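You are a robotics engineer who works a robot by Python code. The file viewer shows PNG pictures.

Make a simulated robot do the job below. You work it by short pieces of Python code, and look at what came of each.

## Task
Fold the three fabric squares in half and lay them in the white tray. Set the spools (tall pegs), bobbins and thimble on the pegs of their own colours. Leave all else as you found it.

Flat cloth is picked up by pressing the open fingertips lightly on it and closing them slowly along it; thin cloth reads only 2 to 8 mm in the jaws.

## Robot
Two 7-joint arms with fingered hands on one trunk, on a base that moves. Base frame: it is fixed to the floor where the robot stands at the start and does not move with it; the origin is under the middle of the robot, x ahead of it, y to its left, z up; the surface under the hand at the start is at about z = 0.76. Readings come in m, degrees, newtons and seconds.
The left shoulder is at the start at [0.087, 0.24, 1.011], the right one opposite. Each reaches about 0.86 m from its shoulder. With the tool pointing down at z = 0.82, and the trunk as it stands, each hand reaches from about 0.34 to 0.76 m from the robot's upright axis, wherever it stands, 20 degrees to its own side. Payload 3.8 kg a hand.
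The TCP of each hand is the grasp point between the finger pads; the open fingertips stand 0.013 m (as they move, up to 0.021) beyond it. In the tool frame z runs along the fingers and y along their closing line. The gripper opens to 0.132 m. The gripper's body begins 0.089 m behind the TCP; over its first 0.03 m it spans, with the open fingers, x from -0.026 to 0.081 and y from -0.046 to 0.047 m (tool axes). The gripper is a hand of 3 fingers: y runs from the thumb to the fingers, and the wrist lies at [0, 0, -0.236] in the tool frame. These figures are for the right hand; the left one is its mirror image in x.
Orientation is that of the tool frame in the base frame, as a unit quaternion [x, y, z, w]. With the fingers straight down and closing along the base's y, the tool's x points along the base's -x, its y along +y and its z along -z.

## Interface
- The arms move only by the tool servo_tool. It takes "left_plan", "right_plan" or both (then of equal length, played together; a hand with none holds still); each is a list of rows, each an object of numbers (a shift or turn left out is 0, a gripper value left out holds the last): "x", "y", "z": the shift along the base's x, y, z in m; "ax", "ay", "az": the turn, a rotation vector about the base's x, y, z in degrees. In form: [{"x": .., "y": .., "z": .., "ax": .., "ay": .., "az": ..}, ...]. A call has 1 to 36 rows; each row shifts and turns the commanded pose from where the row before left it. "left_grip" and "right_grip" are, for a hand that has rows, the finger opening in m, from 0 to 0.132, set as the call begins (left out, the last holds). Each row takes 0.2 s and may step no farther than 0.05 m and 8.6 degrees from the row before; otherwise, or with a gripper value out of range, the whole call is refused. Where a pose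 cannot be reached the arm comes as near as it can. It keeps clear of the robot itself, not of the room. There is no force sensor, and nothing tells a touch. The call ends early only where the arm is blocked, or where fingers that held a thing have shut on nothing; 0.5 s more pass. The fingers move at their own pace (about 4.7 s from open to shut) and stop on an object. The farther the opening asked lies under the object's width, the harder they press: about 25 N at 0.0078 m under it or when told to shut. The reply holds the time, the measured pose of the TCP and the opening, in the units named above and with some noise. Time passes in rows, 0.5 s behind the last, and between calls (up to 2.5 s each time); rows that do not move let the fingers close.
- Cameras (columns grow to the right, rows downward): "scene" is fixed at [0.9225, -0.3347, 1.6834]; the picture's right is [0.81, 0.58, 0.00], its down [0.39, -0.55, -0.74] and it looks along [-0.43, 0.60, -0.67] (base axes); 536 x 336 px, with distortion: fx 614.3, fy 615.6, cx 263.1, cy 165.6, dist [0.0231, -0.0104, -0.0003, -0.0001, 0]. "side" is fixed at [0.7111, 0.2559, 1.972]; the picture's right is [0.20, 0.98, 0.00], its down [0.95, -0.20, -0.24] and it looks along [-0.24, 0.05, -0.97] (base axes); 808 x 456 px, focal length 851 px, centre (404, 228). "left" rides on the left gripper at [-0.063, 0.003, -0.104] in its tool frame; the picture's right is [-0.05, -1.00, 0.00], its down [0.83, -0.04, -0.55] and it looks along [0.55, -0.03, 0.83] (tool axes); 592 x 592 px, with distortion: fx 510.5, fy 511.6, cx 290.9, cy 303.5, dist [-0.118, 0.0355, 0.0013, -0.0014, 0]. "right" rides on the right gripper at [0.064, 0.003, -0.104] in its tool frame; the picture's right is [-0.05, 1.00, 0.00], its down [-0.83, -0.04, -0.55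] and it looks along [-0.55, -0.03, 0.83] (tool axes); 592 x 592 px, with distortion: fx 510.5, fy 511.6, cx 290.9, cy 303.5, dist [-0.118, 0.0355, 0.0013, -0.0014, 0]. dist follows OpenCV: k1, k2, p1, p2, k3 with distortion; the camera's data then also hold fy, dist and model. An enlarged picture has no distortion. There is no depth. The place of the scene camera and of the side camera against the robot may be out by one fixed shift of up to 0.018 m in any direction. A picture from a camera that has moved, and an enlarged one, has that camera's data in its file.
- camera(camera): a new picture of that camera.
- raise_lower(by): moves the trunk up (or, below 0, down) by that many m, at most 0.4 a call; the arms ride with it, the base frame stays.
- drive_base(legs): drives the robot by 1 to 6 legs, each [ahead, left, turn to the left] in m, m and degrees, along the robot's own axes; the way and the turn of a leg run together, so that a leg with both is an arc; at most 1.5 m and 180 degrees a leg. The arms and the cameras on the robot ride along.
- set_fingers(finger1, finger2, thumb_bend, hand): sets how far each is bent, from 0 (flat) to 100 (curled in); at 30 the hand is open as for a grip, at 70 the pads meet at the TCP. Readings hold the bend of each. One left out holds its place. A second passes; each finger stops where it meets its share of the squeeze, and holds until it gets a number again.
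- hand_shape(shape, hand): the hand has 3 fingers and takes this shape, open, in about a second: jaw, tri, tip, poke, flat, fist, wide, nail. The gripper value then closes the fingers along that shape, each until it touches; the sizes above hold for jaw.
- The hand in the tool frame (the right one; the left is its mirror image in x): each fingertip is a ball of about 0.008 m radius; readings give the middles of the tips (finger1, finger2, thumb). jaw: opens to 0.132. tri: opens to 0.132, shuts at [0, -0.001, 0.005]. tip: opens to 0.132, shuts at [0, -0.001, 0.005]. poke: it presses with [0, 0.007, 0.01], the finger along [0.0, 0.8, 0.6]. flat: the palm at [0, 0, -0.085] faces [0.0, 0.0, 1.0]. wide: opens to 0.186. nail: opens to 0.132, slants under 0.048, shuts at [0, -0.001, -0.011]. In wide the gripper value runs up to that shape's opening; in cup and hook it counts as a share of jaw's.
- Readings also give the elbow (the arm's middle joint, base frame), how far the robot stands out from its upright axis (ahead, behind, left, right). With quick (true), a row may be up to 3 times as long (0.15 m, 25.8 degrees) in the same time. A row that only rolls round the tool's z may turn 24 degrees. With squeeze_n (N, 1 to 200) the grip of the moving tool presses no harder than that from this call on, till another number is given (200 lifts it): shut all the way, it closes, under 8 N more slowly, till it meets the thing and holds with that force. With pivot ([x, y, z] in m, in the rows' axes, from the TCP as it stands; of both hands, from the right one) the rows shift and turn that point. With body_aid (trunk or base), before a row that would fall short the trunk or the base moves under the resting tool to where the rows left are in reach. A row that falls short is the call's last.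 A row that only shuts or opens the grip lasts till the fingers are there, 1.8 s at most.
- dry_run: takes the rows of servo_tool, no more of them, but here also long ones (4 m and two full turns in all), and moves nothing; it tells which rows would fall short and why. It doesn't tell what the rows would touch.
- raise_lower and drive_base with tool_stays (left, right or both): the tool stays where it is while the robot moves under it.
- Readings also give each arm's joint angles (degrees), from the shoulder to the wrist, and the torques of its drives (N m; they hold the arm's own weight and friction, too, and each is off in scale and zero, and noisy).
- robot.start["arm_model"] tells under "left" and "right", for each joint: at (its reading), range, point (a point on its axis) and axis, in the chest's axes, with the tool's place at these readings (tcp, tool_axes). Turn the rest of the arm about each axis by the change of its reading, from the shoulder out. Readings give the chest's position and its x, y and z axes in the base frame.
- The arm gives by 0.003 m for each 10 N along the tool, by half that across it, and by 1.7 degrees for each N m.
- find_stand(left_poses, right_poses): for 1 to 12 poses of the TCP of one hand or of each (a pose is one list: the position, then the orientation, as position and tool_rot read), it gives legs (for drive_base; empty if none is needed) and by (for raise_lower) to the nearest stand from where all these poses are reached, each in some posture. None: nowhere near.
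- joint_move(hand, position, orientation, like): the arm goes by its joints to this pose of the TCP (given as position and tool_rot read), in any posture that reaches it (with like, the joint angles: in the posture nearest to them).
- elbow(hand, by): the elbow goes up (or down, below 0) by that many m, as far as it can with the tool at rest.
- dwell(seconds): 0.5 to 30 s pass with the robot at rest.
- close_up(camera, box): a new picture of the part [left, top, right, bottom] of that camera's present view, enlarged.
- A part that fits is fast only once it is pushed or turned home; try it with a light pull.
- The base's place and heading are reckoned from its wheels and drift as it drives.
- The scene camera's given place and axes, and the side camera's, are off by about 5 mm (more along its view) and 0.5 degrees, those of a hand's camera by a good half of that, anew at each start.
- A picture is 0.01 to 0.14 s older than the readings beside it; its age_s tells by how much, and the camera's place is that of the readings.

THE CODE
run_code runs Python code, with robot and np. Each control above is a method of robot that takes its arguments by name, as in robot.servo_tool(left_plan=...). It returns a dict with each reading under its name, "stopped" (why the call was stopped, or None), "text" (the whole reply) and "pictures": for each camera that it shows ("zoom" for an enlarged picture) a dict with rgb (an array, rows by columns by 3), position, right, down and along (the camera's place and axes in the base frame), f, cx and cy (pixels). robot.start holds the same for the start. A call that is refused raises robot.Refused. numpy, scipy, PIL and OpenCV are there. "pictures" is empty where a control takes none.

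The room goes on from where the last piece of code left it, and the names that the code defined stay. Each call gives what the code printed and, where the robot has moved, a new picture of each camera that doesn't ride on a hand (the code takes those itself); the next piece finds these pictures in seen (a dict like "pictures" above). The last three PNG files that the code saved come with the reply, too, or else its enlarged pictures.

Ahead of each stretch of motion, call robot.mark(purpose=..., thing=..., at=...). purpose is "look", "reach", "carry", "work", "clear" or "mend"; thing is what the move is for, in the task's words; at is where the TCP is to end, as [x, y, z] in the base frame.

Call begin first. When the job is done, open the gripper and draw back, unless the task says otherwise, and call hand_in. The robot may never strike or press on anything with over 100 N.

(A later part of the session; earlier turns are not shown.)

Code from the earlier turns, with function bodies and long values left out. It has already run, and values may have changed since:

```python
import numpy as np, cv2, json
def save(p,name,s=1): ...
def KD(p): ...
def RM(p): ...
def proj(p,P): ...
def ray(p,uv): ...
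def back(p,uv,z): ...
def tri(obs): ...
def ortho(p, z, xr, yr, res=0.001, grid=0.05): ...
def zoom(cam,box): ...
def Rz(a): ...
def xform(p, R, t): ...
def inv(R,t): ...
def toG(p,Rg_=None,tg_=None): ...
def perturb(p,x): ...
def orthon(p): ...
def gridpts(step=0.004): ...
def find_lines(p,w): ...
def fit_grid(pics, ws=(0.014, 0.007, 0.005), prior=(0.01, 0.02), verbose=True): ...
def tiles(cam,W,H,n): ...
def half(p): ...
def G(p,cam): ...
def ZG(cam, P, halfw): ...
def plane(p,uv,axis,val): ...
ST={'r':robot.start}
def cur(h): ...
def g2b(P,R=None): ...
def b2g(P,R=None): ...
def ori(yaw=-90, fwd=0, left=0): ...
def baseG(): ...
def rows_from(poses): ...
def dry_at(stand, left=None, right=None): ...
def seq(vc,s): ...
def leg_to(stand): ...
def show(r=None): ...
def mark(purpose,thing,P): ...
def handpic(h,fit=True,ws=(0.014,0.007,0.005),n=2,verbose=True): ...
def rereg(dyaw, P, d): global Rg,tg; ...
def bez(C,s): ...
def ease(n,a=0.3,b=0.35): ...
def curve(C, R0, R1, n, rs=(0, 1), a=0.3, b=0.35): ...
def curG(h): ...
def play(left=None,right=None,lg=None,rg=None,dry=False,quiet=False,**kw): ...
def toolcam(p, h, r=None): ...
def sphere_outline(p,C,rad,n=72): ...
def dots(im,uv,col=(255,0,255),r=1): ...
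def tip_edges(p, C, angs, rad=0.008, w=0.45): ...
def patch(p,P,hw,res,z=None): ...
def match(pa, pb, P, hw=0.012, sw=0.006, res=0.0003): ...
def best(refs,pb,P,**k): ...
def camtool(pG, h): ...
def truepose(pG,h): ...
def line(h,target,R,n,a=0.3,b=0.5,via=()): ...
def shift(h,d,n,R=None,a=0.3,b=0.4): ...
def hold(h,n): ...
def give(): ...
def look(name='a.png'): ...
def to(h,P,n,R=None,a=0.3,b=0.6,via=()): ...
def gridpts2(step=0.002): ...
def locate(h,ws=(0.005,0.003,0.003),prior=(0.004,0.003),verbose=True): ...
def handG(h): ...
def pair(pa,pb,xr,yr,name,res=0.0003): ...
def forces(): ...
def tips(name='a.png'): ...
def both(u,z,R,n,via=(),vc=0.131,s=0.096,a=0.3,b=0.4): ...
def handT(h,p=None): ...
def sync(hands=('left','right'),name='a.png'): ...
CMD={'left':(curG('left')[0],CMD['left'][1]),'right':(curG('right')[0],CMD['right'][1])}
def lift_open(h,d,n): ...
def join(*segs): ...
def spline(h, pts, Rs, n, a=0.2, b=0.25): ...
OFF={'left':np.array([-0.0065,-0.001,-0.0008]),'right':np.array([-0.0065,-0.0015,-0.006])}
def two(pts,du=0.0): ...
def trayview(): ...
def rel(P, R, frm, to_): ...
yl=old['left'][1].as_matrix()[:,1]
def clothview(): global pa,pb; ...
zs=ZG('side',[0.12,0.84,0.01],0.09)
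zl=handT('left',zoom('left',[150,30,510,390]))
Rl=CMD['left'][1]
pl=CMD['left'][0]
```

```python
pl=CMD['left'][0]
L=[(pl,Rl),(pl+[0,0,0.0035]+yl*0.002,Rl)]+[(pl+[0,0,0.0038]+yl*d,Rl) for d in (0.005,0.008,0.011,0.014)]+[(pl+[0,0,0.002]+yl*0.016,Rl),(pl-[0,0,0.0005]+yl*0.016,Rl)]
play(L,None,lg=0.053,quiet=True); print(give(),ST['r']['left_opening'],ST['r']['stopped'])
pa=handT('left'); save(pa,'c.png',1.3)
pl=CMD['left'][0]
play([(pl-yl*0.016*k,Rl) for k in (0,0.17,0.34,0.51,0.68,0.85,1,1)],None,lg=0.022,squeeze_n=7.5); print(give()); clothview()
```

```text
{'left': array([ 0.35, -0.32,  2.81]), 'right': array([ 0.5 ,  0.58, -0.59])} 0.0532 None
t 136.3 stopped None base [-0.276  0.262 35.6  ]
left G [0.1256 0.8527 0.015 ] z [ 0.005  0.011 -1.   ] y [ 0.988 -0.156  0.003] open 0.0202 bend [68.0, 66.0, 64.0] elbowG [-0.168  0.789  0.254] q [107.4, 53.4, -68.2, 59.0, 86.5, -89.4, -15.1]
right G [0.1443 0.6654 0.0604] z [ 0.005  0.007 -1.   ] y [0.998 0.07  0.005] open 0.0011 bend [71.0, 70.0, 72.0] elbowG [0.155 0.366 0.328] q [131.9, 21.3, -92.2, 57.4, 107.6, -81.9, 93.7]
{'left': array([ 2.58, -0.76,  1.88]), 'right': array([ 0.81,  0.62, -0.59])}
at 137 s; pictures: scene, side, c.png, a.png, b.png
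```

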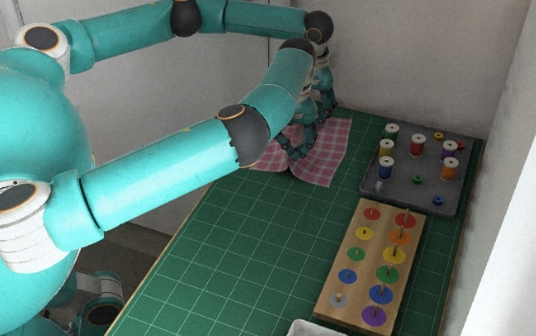

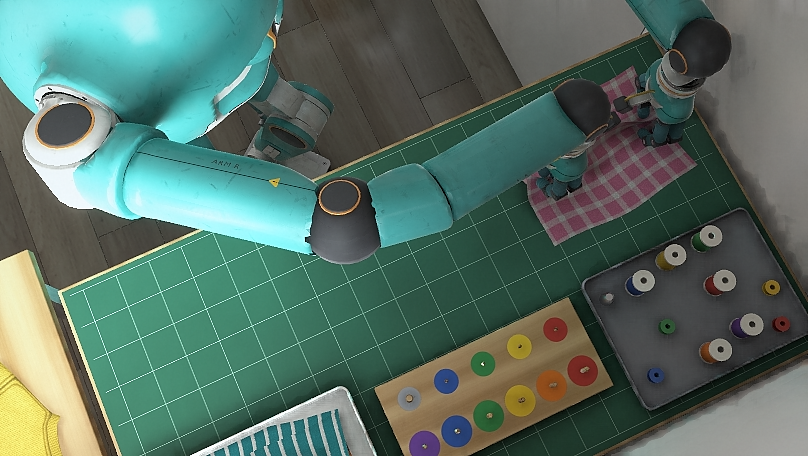

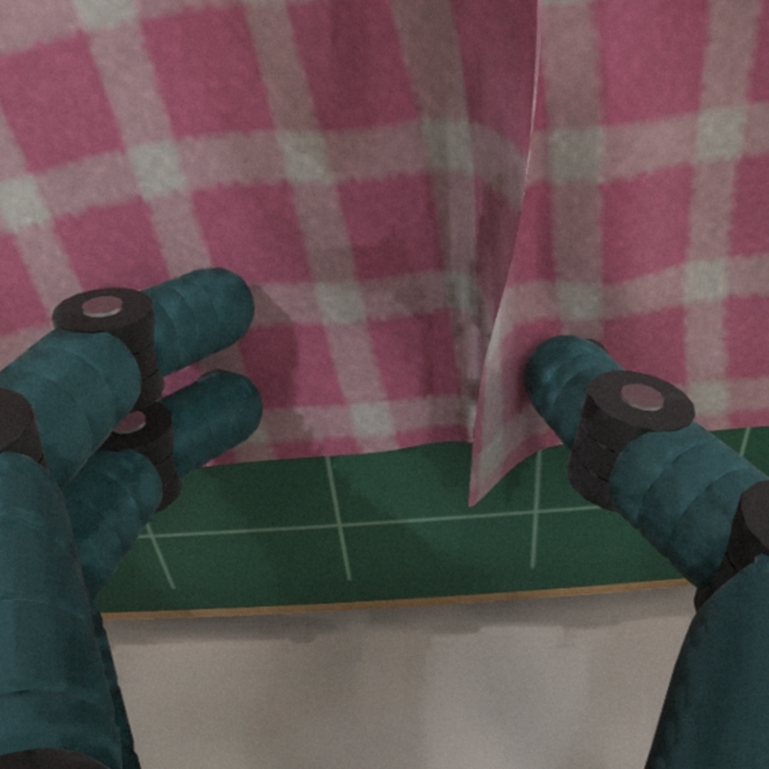

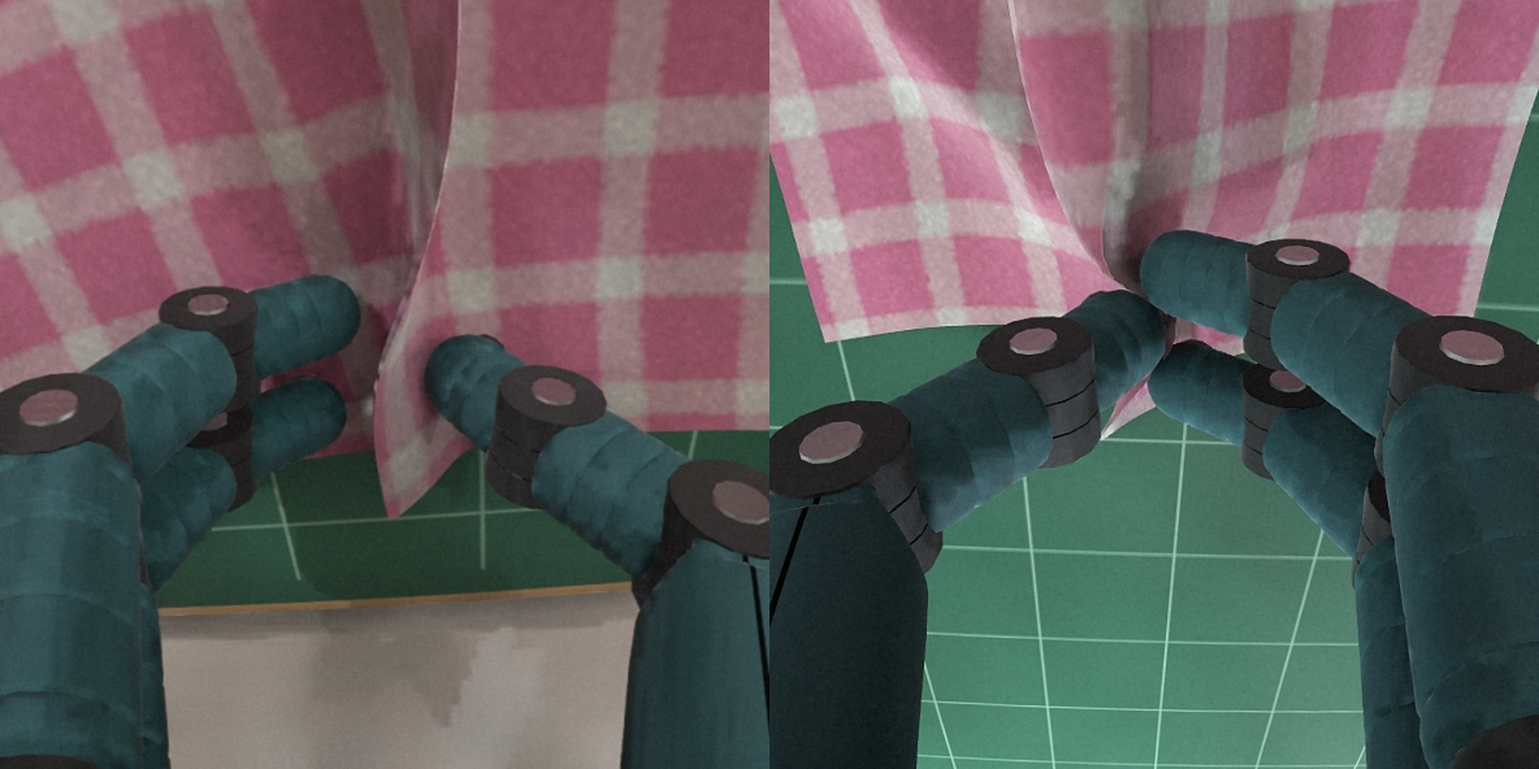

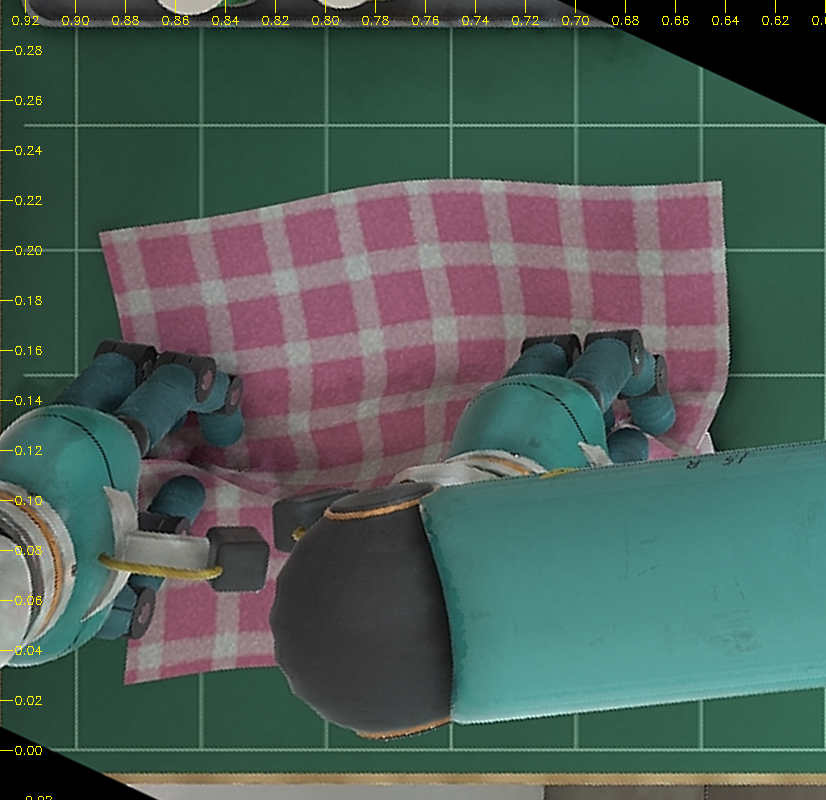

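```python
save(zoom('left',[190,130,470,410]),'a.png',1.6); save(ZG('side',[0.12,0.84,0.01],0.075),'b.png',1.6); save(ZG('scene',[0.12,0.83,0.01],0.11),'c.png',2)
```

```text
at 137 s; pictures: a.png, b.png, c.png
```

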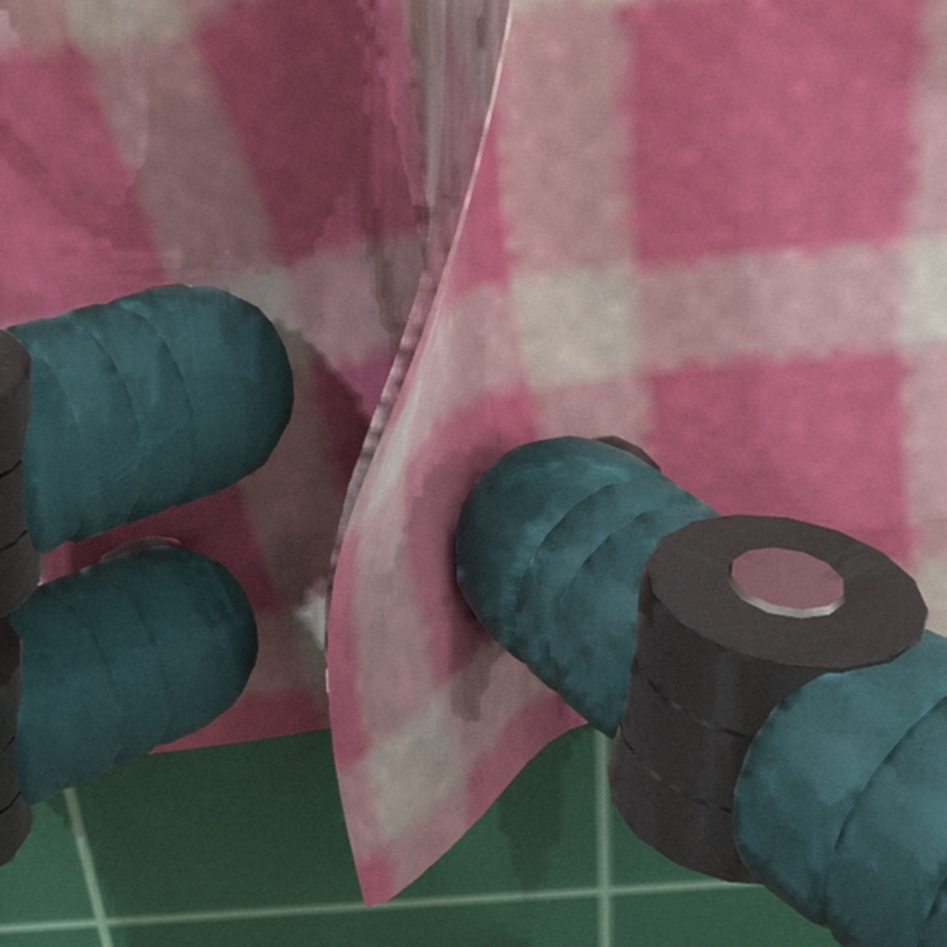

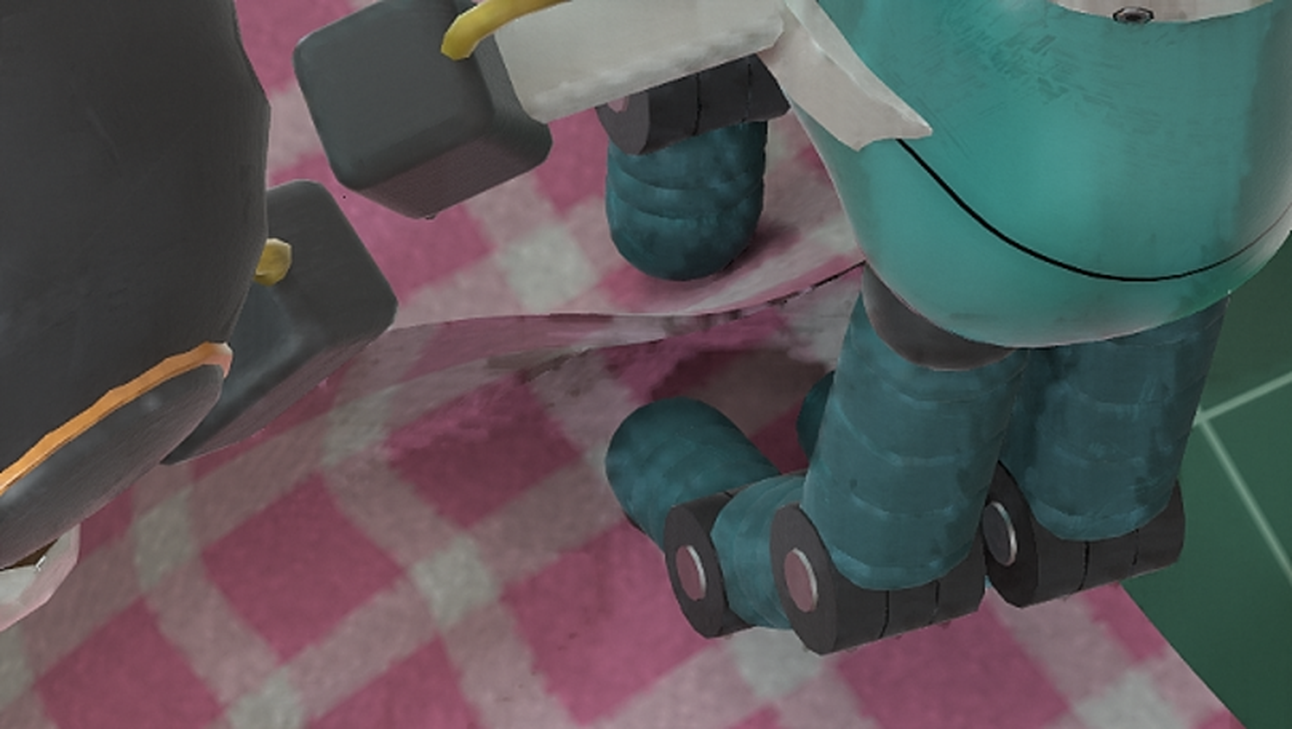

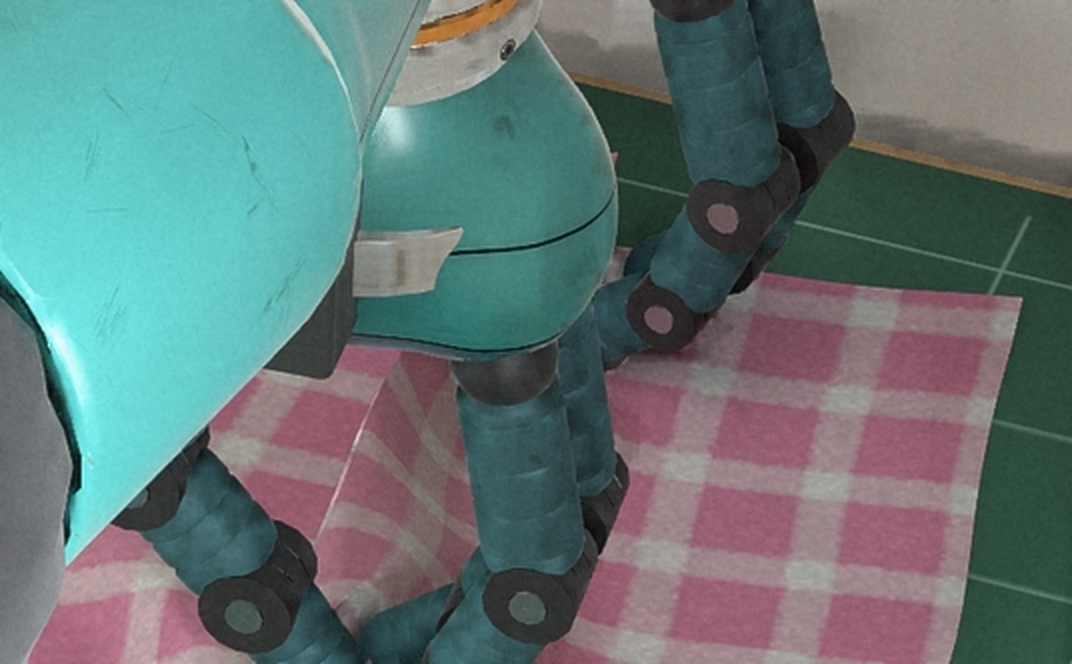

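```python
zl=handT('left',zoom('left',[190,130,470,410])); zs=ZG('side',[0.12,0.84,0.01],0.075)
for nm,a,b in [('x .079 s2',(540,270),(575,320)),('crest s2',(560,315),(425,335)),('x .169 s3',(355,435),(135,20)),('x .169 s2',(590,410),(255,290)),('crest s1',(850,268),(345,800))]:
    X,e=tri([(zs,np.array(a)/1.6),(zl,np.array(b)/1.6)]); print(nm,X.round(4),np.round(e,4))
for z in (0.01,0.02,0.03): print(z,back(zl,np.array([[372,905],[580,725],[325,730]])/1.6,z).round(4))
print(back(zl,np.array([[372,905],[580,725],[325,730],[160,748]])/1.6,0.001).round(4))
zr=handT('right'); print(zr['position'],zl['position'])
save(ZG('side',[0.12,0.78,0.01],0.075),'a.png',1.6)
```

```text
x .079 s2 [0.101  0.8387 0.0008] [0.0003 0.0003]
crest s2 [0.1126 0.8279 0.024 ] [0.0001 0.0001]
x .169 s3 [0.1221 0.7955 0.0472] [0.005 0.005]
x .169 s2 [0.1233 0.8267 0.0193] [0.0008 0.0008]
crest s1 [0.1219 0.8593 0.03  ] [0.0013 0.0013]
0.01 [[0.1216 0.891  0.01  ]
 [0.1023 0.8718 0.01  ]
 [0.1237 0.8702 0.01  ]]
0.02 [[0.1208 0.881  0.02  ]
 [0.1033 0.8636 0.02  ]
 [0.1227 0.8621 0.02  ]]
0.03 [[0.12   0.871  0.03  ]
 [0.1043 0.8553 0.03  ]
 [0.1217 0.854  0.03  ]]
[[0.1223 0.9    0.001 ]
 [0.1015 0.8793 0.001 ]
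 [0.1245 0.8775 0.001 ]
 [0.1398 0.8781 0.001 ]]
[0.1349 0.7236 0.161 ] [0.113  0.7809 0.12  ]
at 137 s; pictures: a.png
```

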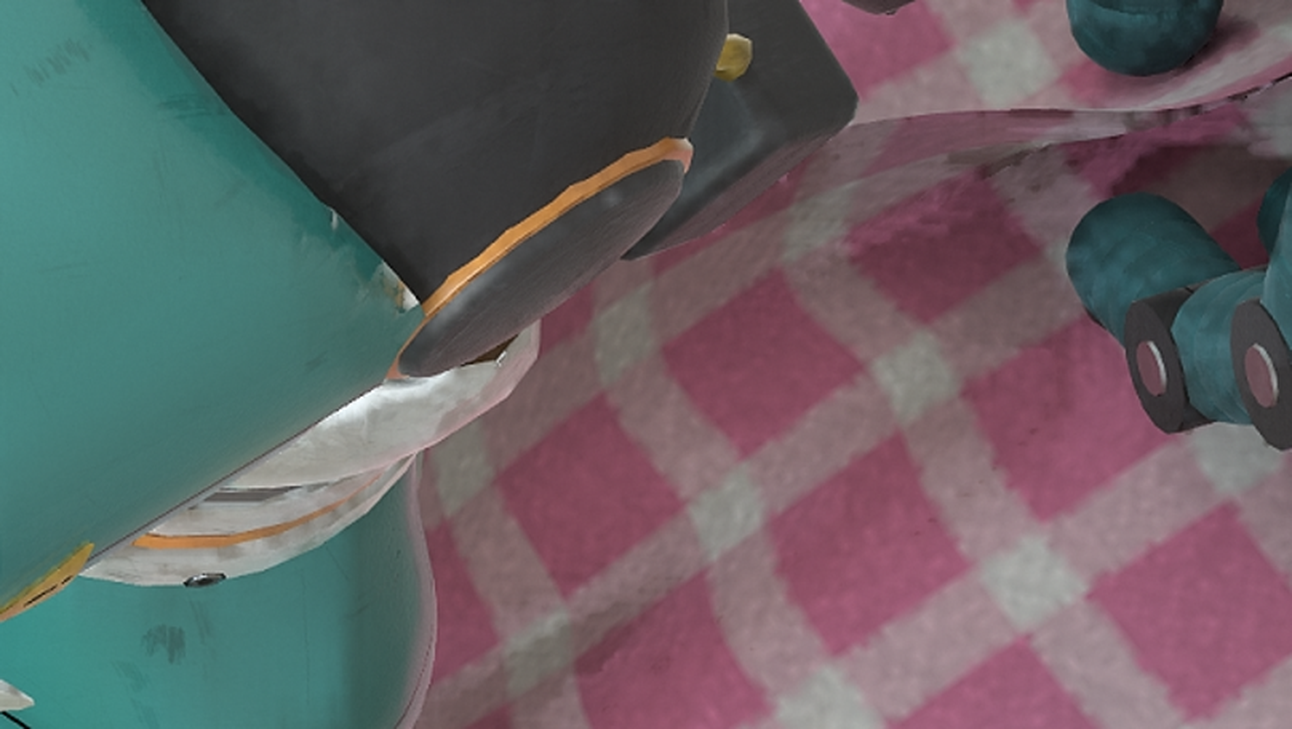

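```python
mark('mend','pink fabric square',[0.140,0.850,0.012])
pl=CMD['left'][0]; ye=np.array([1,-0.05,0])
play([(pl+ye*0.026*min(1,k/18)+[0,0,0.0005*min(1,k/3)],Rl) for k in range(20)],None,lg=0.128,squeeze_n=8); print(give()); clothview()
```

```text
t 140.8 stopped None base [-0.276  0.262 35.6  ]
left G [0.148  0.8512 0.0149] z [-0.004  0.009 -1.   ] y [ 0.988 -0.152 -0.005] open 0.1279 bend [31.0, 30.0, 32.0] elbowG [-0.139  0.77   0.254] q [109.5, 47.6, -68.6, 49.4, 85.6, -90.1, -18.5]
right G [0.1439 0.6653 0.0605] z [ 0.005  0.007 -1.   ] y [0.998 0.07  0.005] open 0.001 bend [71.0, 70.0, 72.0] elbowG [0.155 0.366 0.328] q [131.9, 21.3, -92.2, 57.4, 107.6, -81.9, 93.7]
{'left': array([-1.03, -1.  ,  1.28]), 'right': array([ 0.4 ,  0.6 , -0.49])}
at 141 s; pictures: scene, side, a.png, b.png
```

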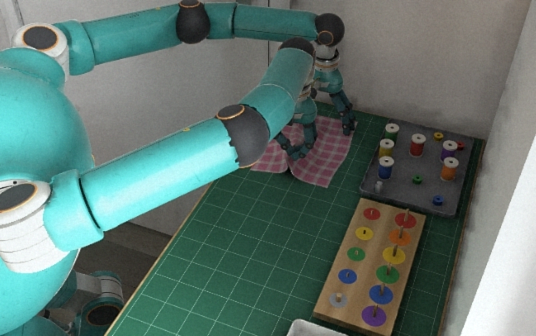

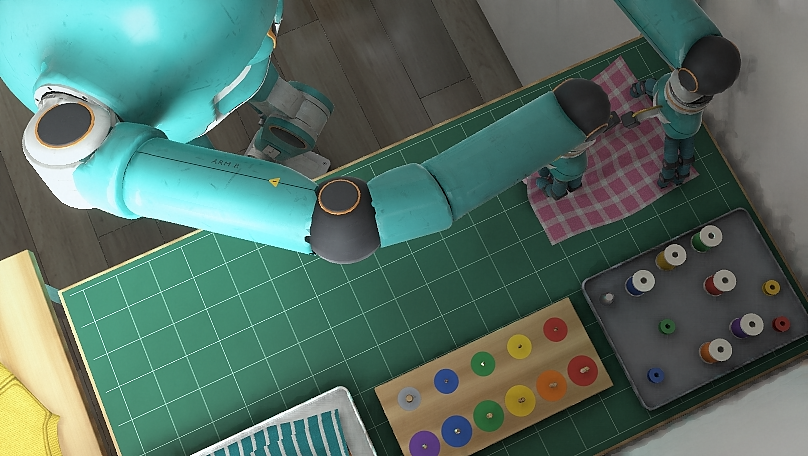

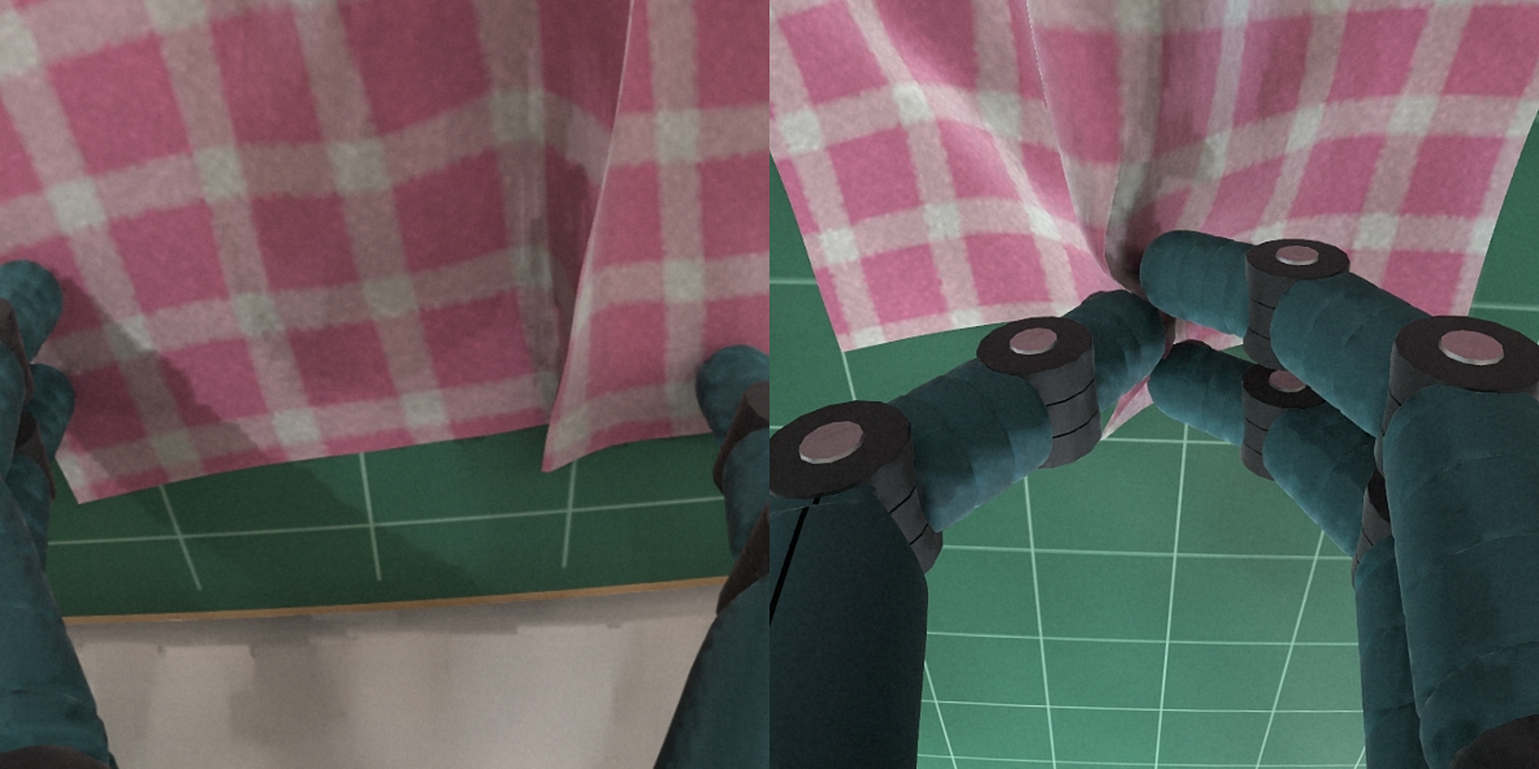

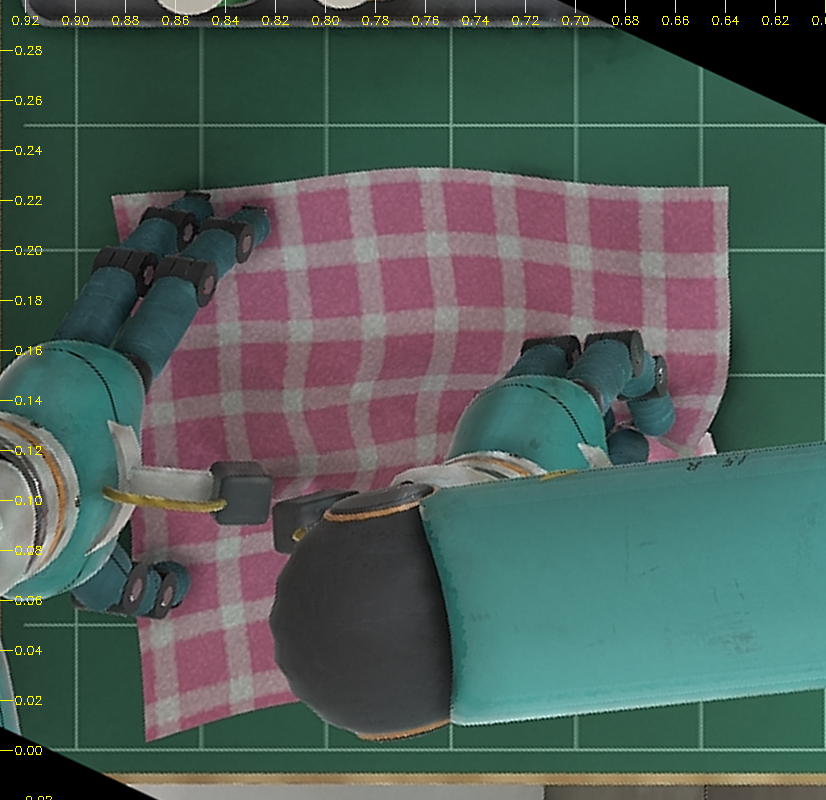

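```python
L=spline('left',[[0.141,0.850,0.025],[0.146,0.850,0.040],[0.153,0.850,0.038],[0.156,0.850,0.022],[0.156,0.850,0.0116]],[(1,Rl)],19,a=0.1,b=0.25)
play(L,None,lg=0.038,squeeze_n=8,quiet=True); print(give(),ST['r']['left_opening'],ST['r']['stopped'])
pa=handT('left'); save(pa,'c.png',1.3)
```

```text
{'left': array([-0.11, -0.71,  3.31]), 'right': array([ 0.48,  0.48, -0.69])} 0.0382 None
at 145 s; pictures: scene, side, c.png
```

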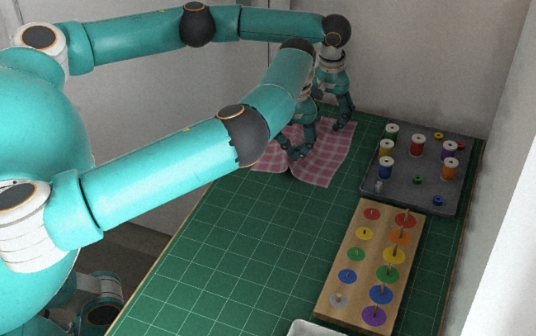

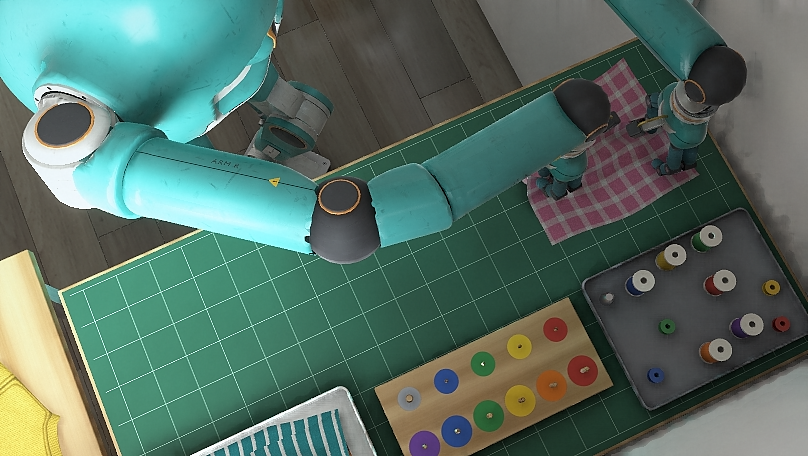

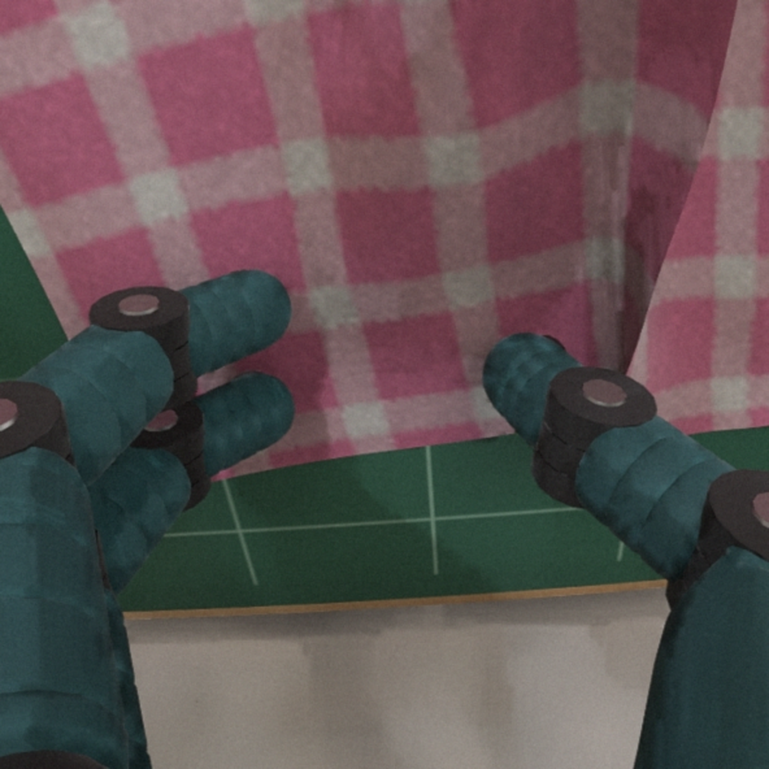

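```python
play(shift('left',[0.046,0,0.0004],9,a=0.15,b=0.2),None); print(give()); clothview()
```

```text
t 146.8 stopped None base [-0.276  0.262 35.6  ]
left G [0.19   0.8505 0.0181] z [-0.006  0.013 -1.   ] y [ 0.988 -0.152 -0.008] open 0.0372 bend [59.0, 60.0, 59.0] elbowG [-0.055  0.68   0.263] q [117.5, 27.0, -72.1, 8.7, 86.3, -88.6, -37.2]
right G [0.1435 0.6652 0.0606] z [ 0.005  0.007 -1.   ] y [0.998 0.07  0.005] open 0.001 bend [71.0, 70.0, 72.0] elbowG [0.155 0.366 0.328] q [131.9, 21.2, -92.3, 57.3, 107.6, -81.9, 93.7]
{'left': array([-19.49,  -0.73,   4.11]), 'right': array([ 0.06,  0.47, -0.39])}
at 147 s; pictures: scene, side, a.png, b.png
```

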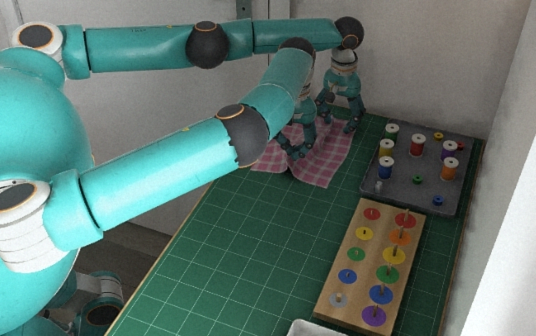

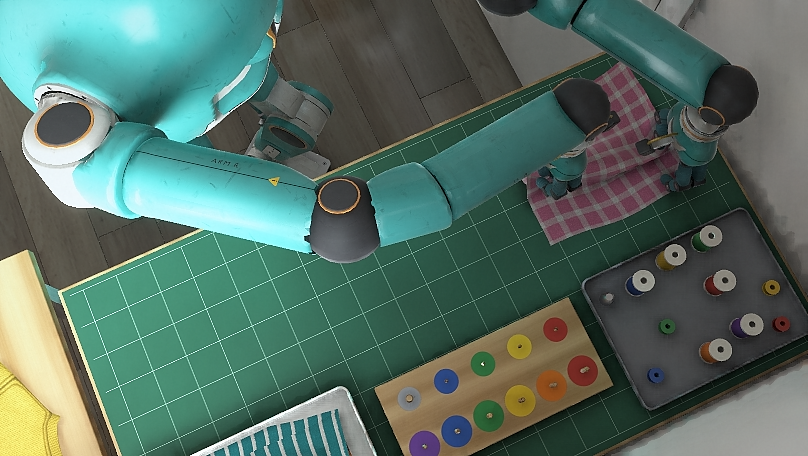

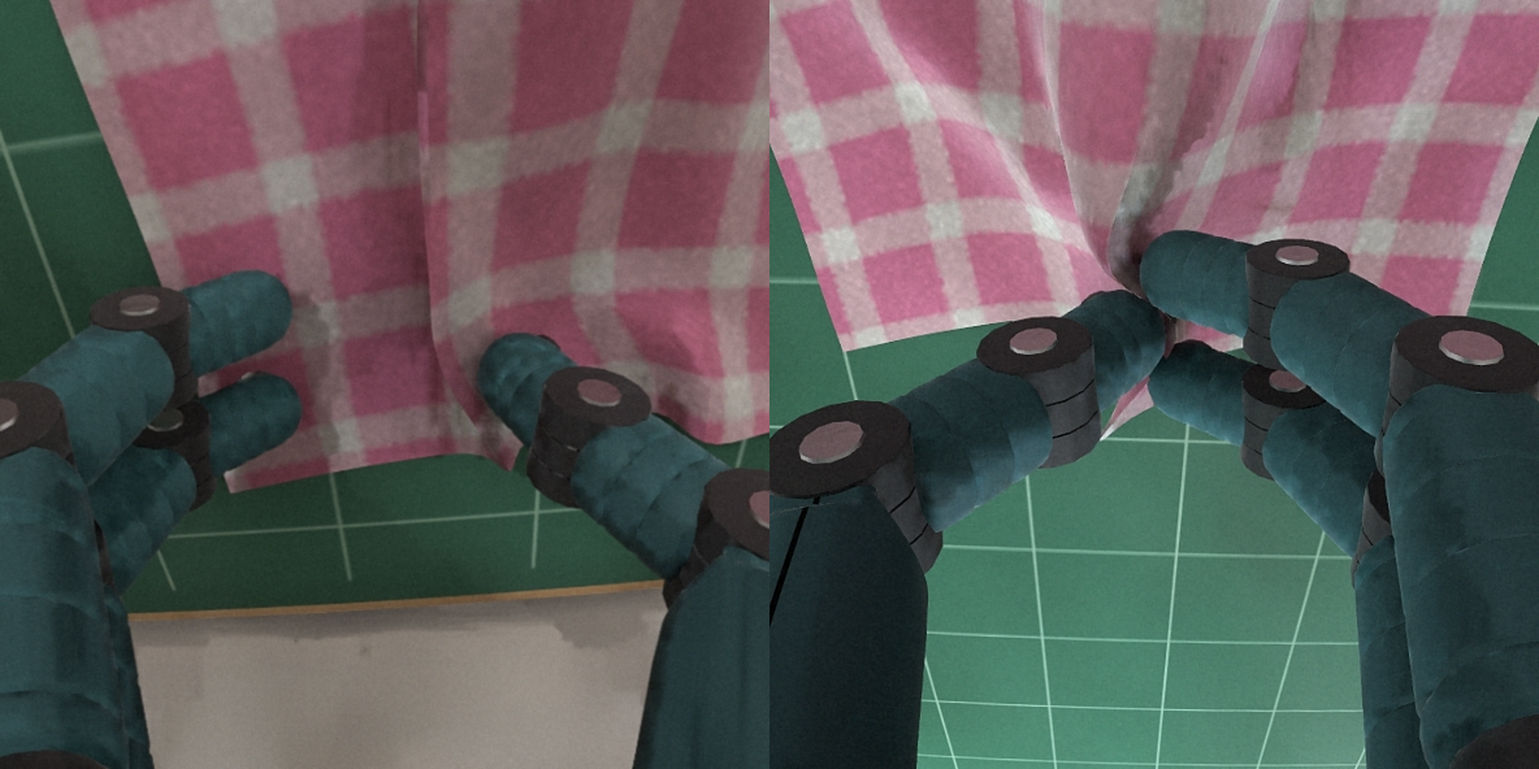

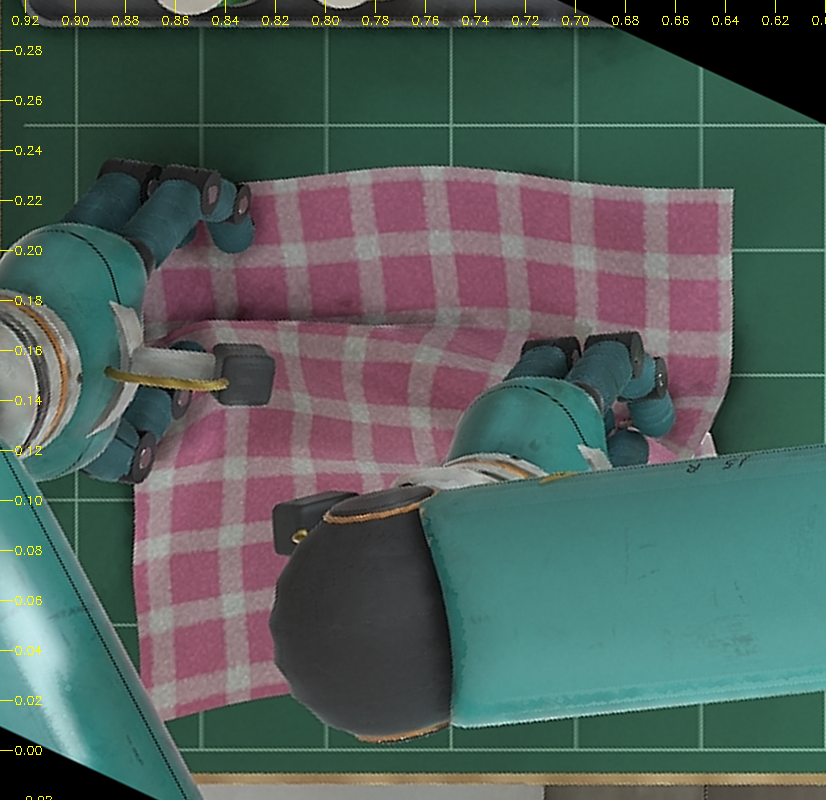

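```python
print(ST['r']['text'][-700:])
zl=handT('left',zoom('left',[292,60,592,360])); zs=ZG('side',[0.13,0.83,0.01],0.085); save(zl,'a.png',1.6); save(zs,'b.png',1.6); save(ZG('scene',[0.13,0.81,0.01],0.12),'c.png',2)
```

```text
ol_rot: [0.599, 0.801, 0.004, -0.001]
right_opening: 0.001
right_shape: jaw
right_bend: [71.0, 70.0, 72.0]
right_fingertips: [[0.0121, 0.0069, 0.0039], [-0.0112, 0.0074, 0.0048], [0.0005, -0.0052, 0.0034]]
right_joint angles: [131.9, 21.2, -92.3, 57.3, 107.6, -81.9, 93.7]
right_joint torques: [19.04, 4.3, 4.79, -3.21, -0.02, -0.14, -0.11]
right_elbow: [0.4681, 0.231, 1.086]
left joints allow a turn about the tool's z of: [140.0, -210.0]
trunk travel left (down, up): [-0.325, 0.156]
robot x, y, heading: [0.0702, 0.0367, 48.0]
stands out: [0.78, 0.28, 0.3, 0.3]
chest position: [0.1054, 0.0735, 1.0258]
chest axes: [[0.5755, 0.6374, -0.5124], [-0.7422, 0.6701, -0.0001], [0.3433, 0.3804, 0.8587]]
at 147 s; pictures: a.png, b.png, c.png
```

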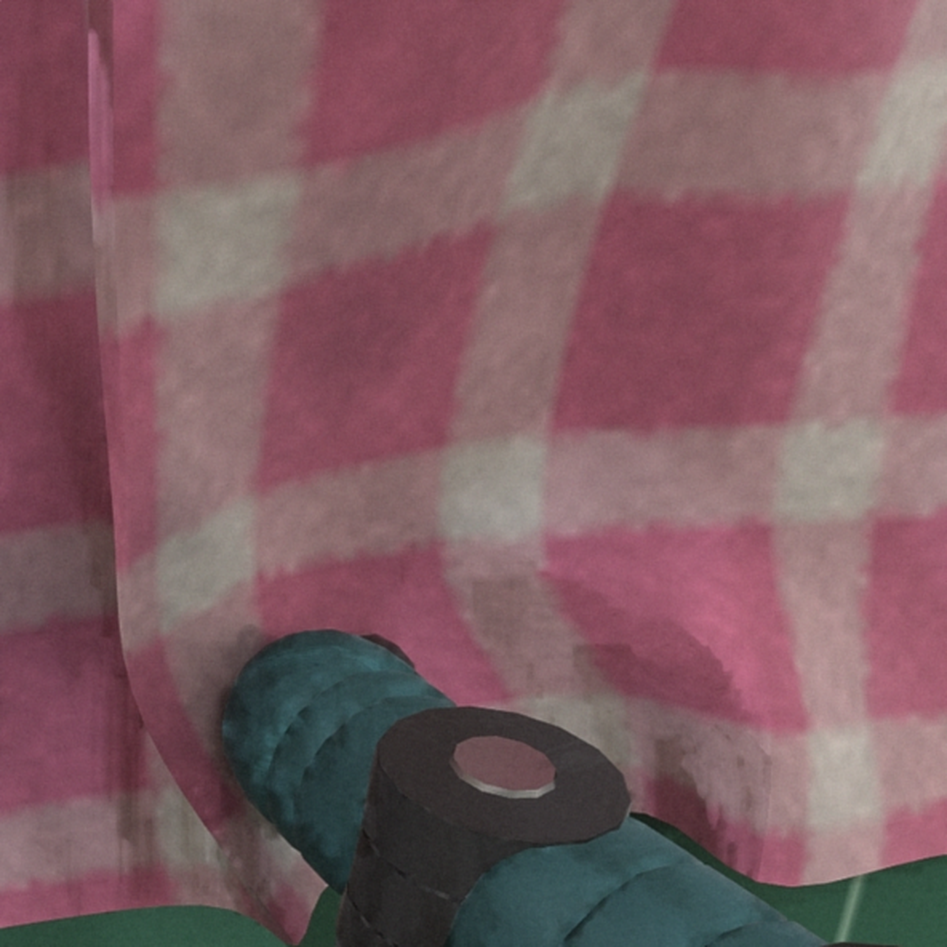

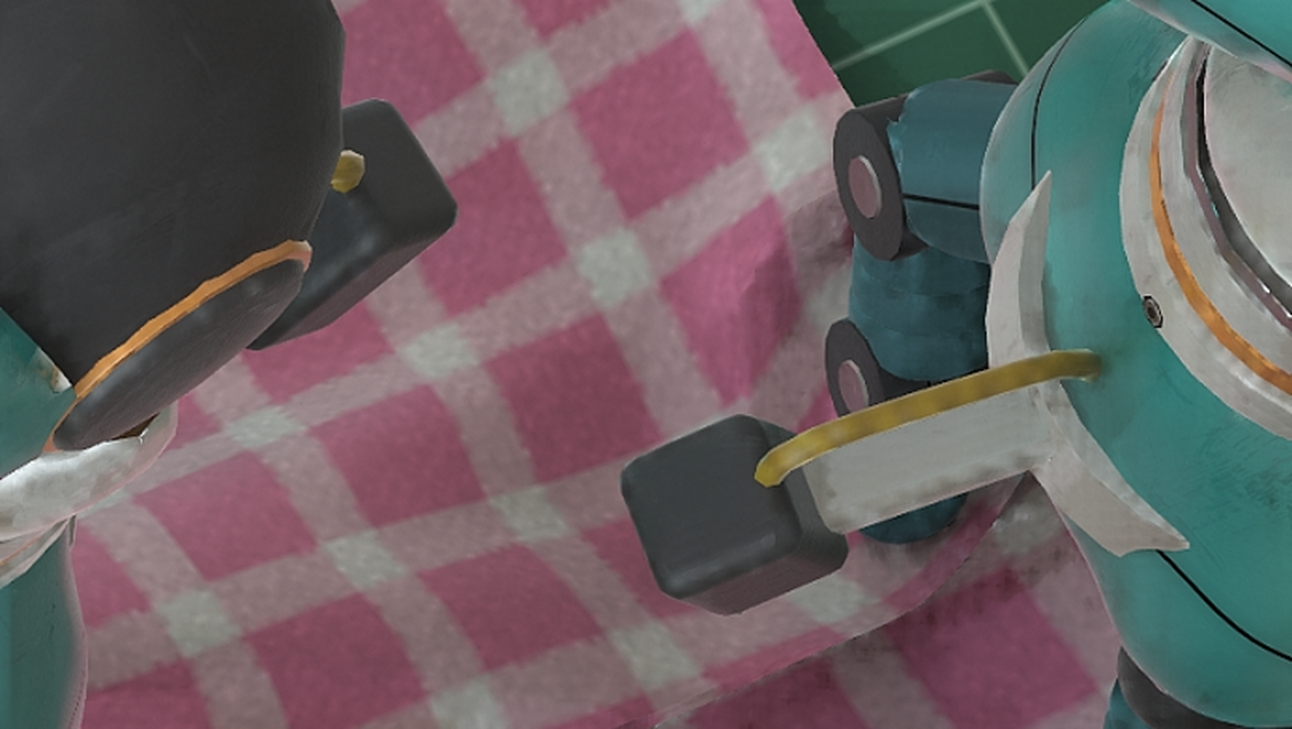

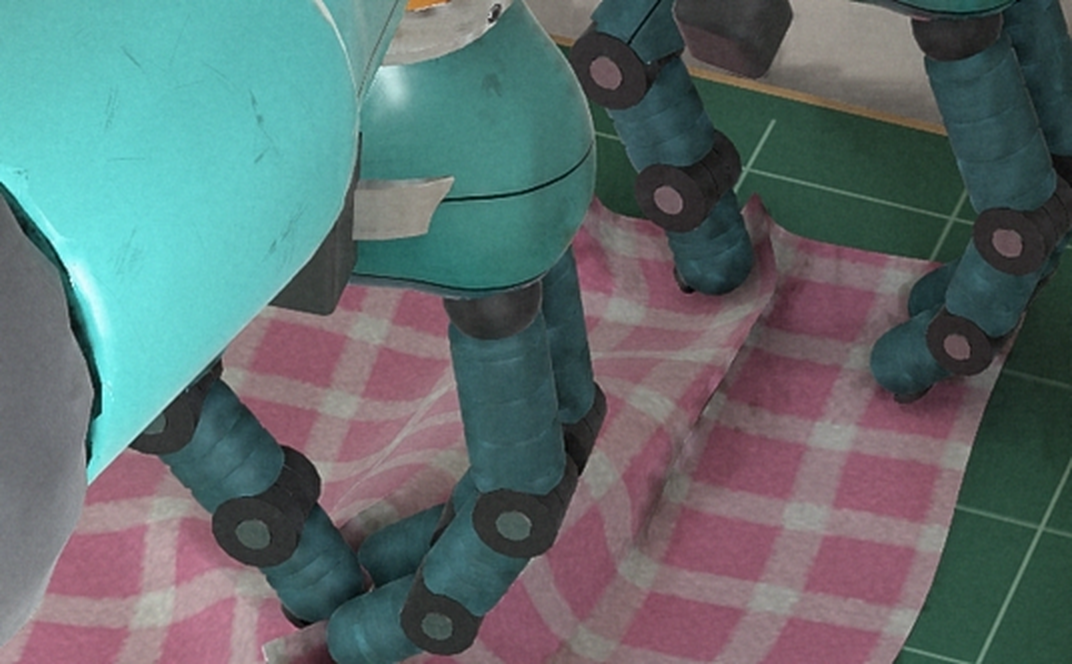

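```python
t=ST['r']['text']; print(t[:900]); print([k for k in ST['r'].keys()])
```

```text
t: 146.8
left_position: [0.3985, 0.7114, 0.7764]
left_tool_rot: [0.684, 0.729, 0.001, -0.007]
left_opening: 0.0372
left_shape: jaw
left_bend: [59.0, 60.0, 59.0]
left_fingertips: [[-0.0123, 0.0271, 0.005], [0.0121, 0.025, 0.0048], [0.0004, -0.0268, 0.0047]]
left_joint angles: [117.5, 27.0, -72.1, 8.7, 86.3, -88.6, -37.2]
left_joint torques: [15.87, 1.71, 1.2, 0.18, 0.63, 1.4, -0.02]
left_elbow: [0.196, 0.492, 1.0209]
left hand out of reach, approached as far as the arm can: row 6 (row 6: the arm is stretched; short by 0.004 m and 0.0 degrees)
right_position: [0.3929, 0.5205, 0.8189]
right_tool_rot: [0.599, 0.801, 0.004, -0.001]
right_opening: 0.001
right_shape: jaw
right_bend: [71.0, 70.0, 72.0]
right_fingertips: [[0.0121, 0.0069, 0.0039], [-0.0112, 0.0074, 0.0048], [0.0005, -0.0052, 0.0034]]
right_joint angles: [131.9, 21.2, -92.3, 57.3, 107.6, -81.9, 93.7]
right_joint torques: [19.04, 4
['stopped', 'text', 't', 'left_position', 'left_tool_rot', 'left_opening', 'left_shape', 'left_bend', 'left_fingertips', 'left_joint angles', 'left_joint torques', 'left_elbow', 'left hand out of reach, approached as far as the arm can', 'right_position', 'right_tool_rot', 'right_opening', 'right_shape', 'right_bend', 'right_fingertips', 'right_joint angles', 'right_joint torques', 'right_elbow', "left joints allow a turn about the tool's z of", 'trunk travel left (down, up)', 'robot x, y, heading', 'stands out', 'chest position', 'chest axes', 'pictures']
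at 147 s; pictures: none, as the robot has not moved
```

```python
_play=play
def play(*a,**k):
    r=_play(*a,**k)
    if r is not None:
        for key in r:
            if 'out of reach' in key: print('!!',key,r[key])
        if r['stopped']: print('!! stopped',r['stopped'])
    return r
e=ease(9,0.15,0.2); p_end=CMD['left'][0]; CMD['left']=(p_end-np.array([0.046,0,0.0004])*(1-e[6]),Rl); print(CMD['left'][0])
L=spline('left',[[0.180,0.849,0.022],[0.16,0.8485,0.027],[0.140,0.848,0.023]],[(1,Rl)],6,a=0.3,b=0.4)
play(L,None,lg=0.034); print(give())
CMD['left']=(curG('left')[0],Rl)
clothview(); save(ZG('scene',[0.13,0.81,0.01],0.12),'c.png',2)
```

```text
[0.1957 0.8512 0.0139]
t 148.5 stopped None base [-0.276  0.262 35.6  ]
left G [0.1438 0.8478 0.0254] z [ 0.002  0.011 -1.   ] y [ 0.988 -0.155  0.   ] open 0.0334 bend [60.0, 60.0, 60.0] elbowG [-0.147  0.777  0.263] q [110.7, 49.8, -70.5, 53.2, 87.7, -89.9, -16.5]
right G [0.1443 0.6654 0.0603] z [ 0.005  0.007 -1.   ] y [0.998 0.07  0.005] open 0.001 bend [71.0, 70.0, 72.0] elbowG [0.155 0.366 0.328] q [131.9, 21.3, -92.2, 57.4, 107.6, -81.9, 93.7]
{'left': array([-3.64, -1.38,  0.41]), 'right': array([ 0.83,  0.71, -0.69])}
at 149 s; pictures: scene, side, a.png, b.png, c.png
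```

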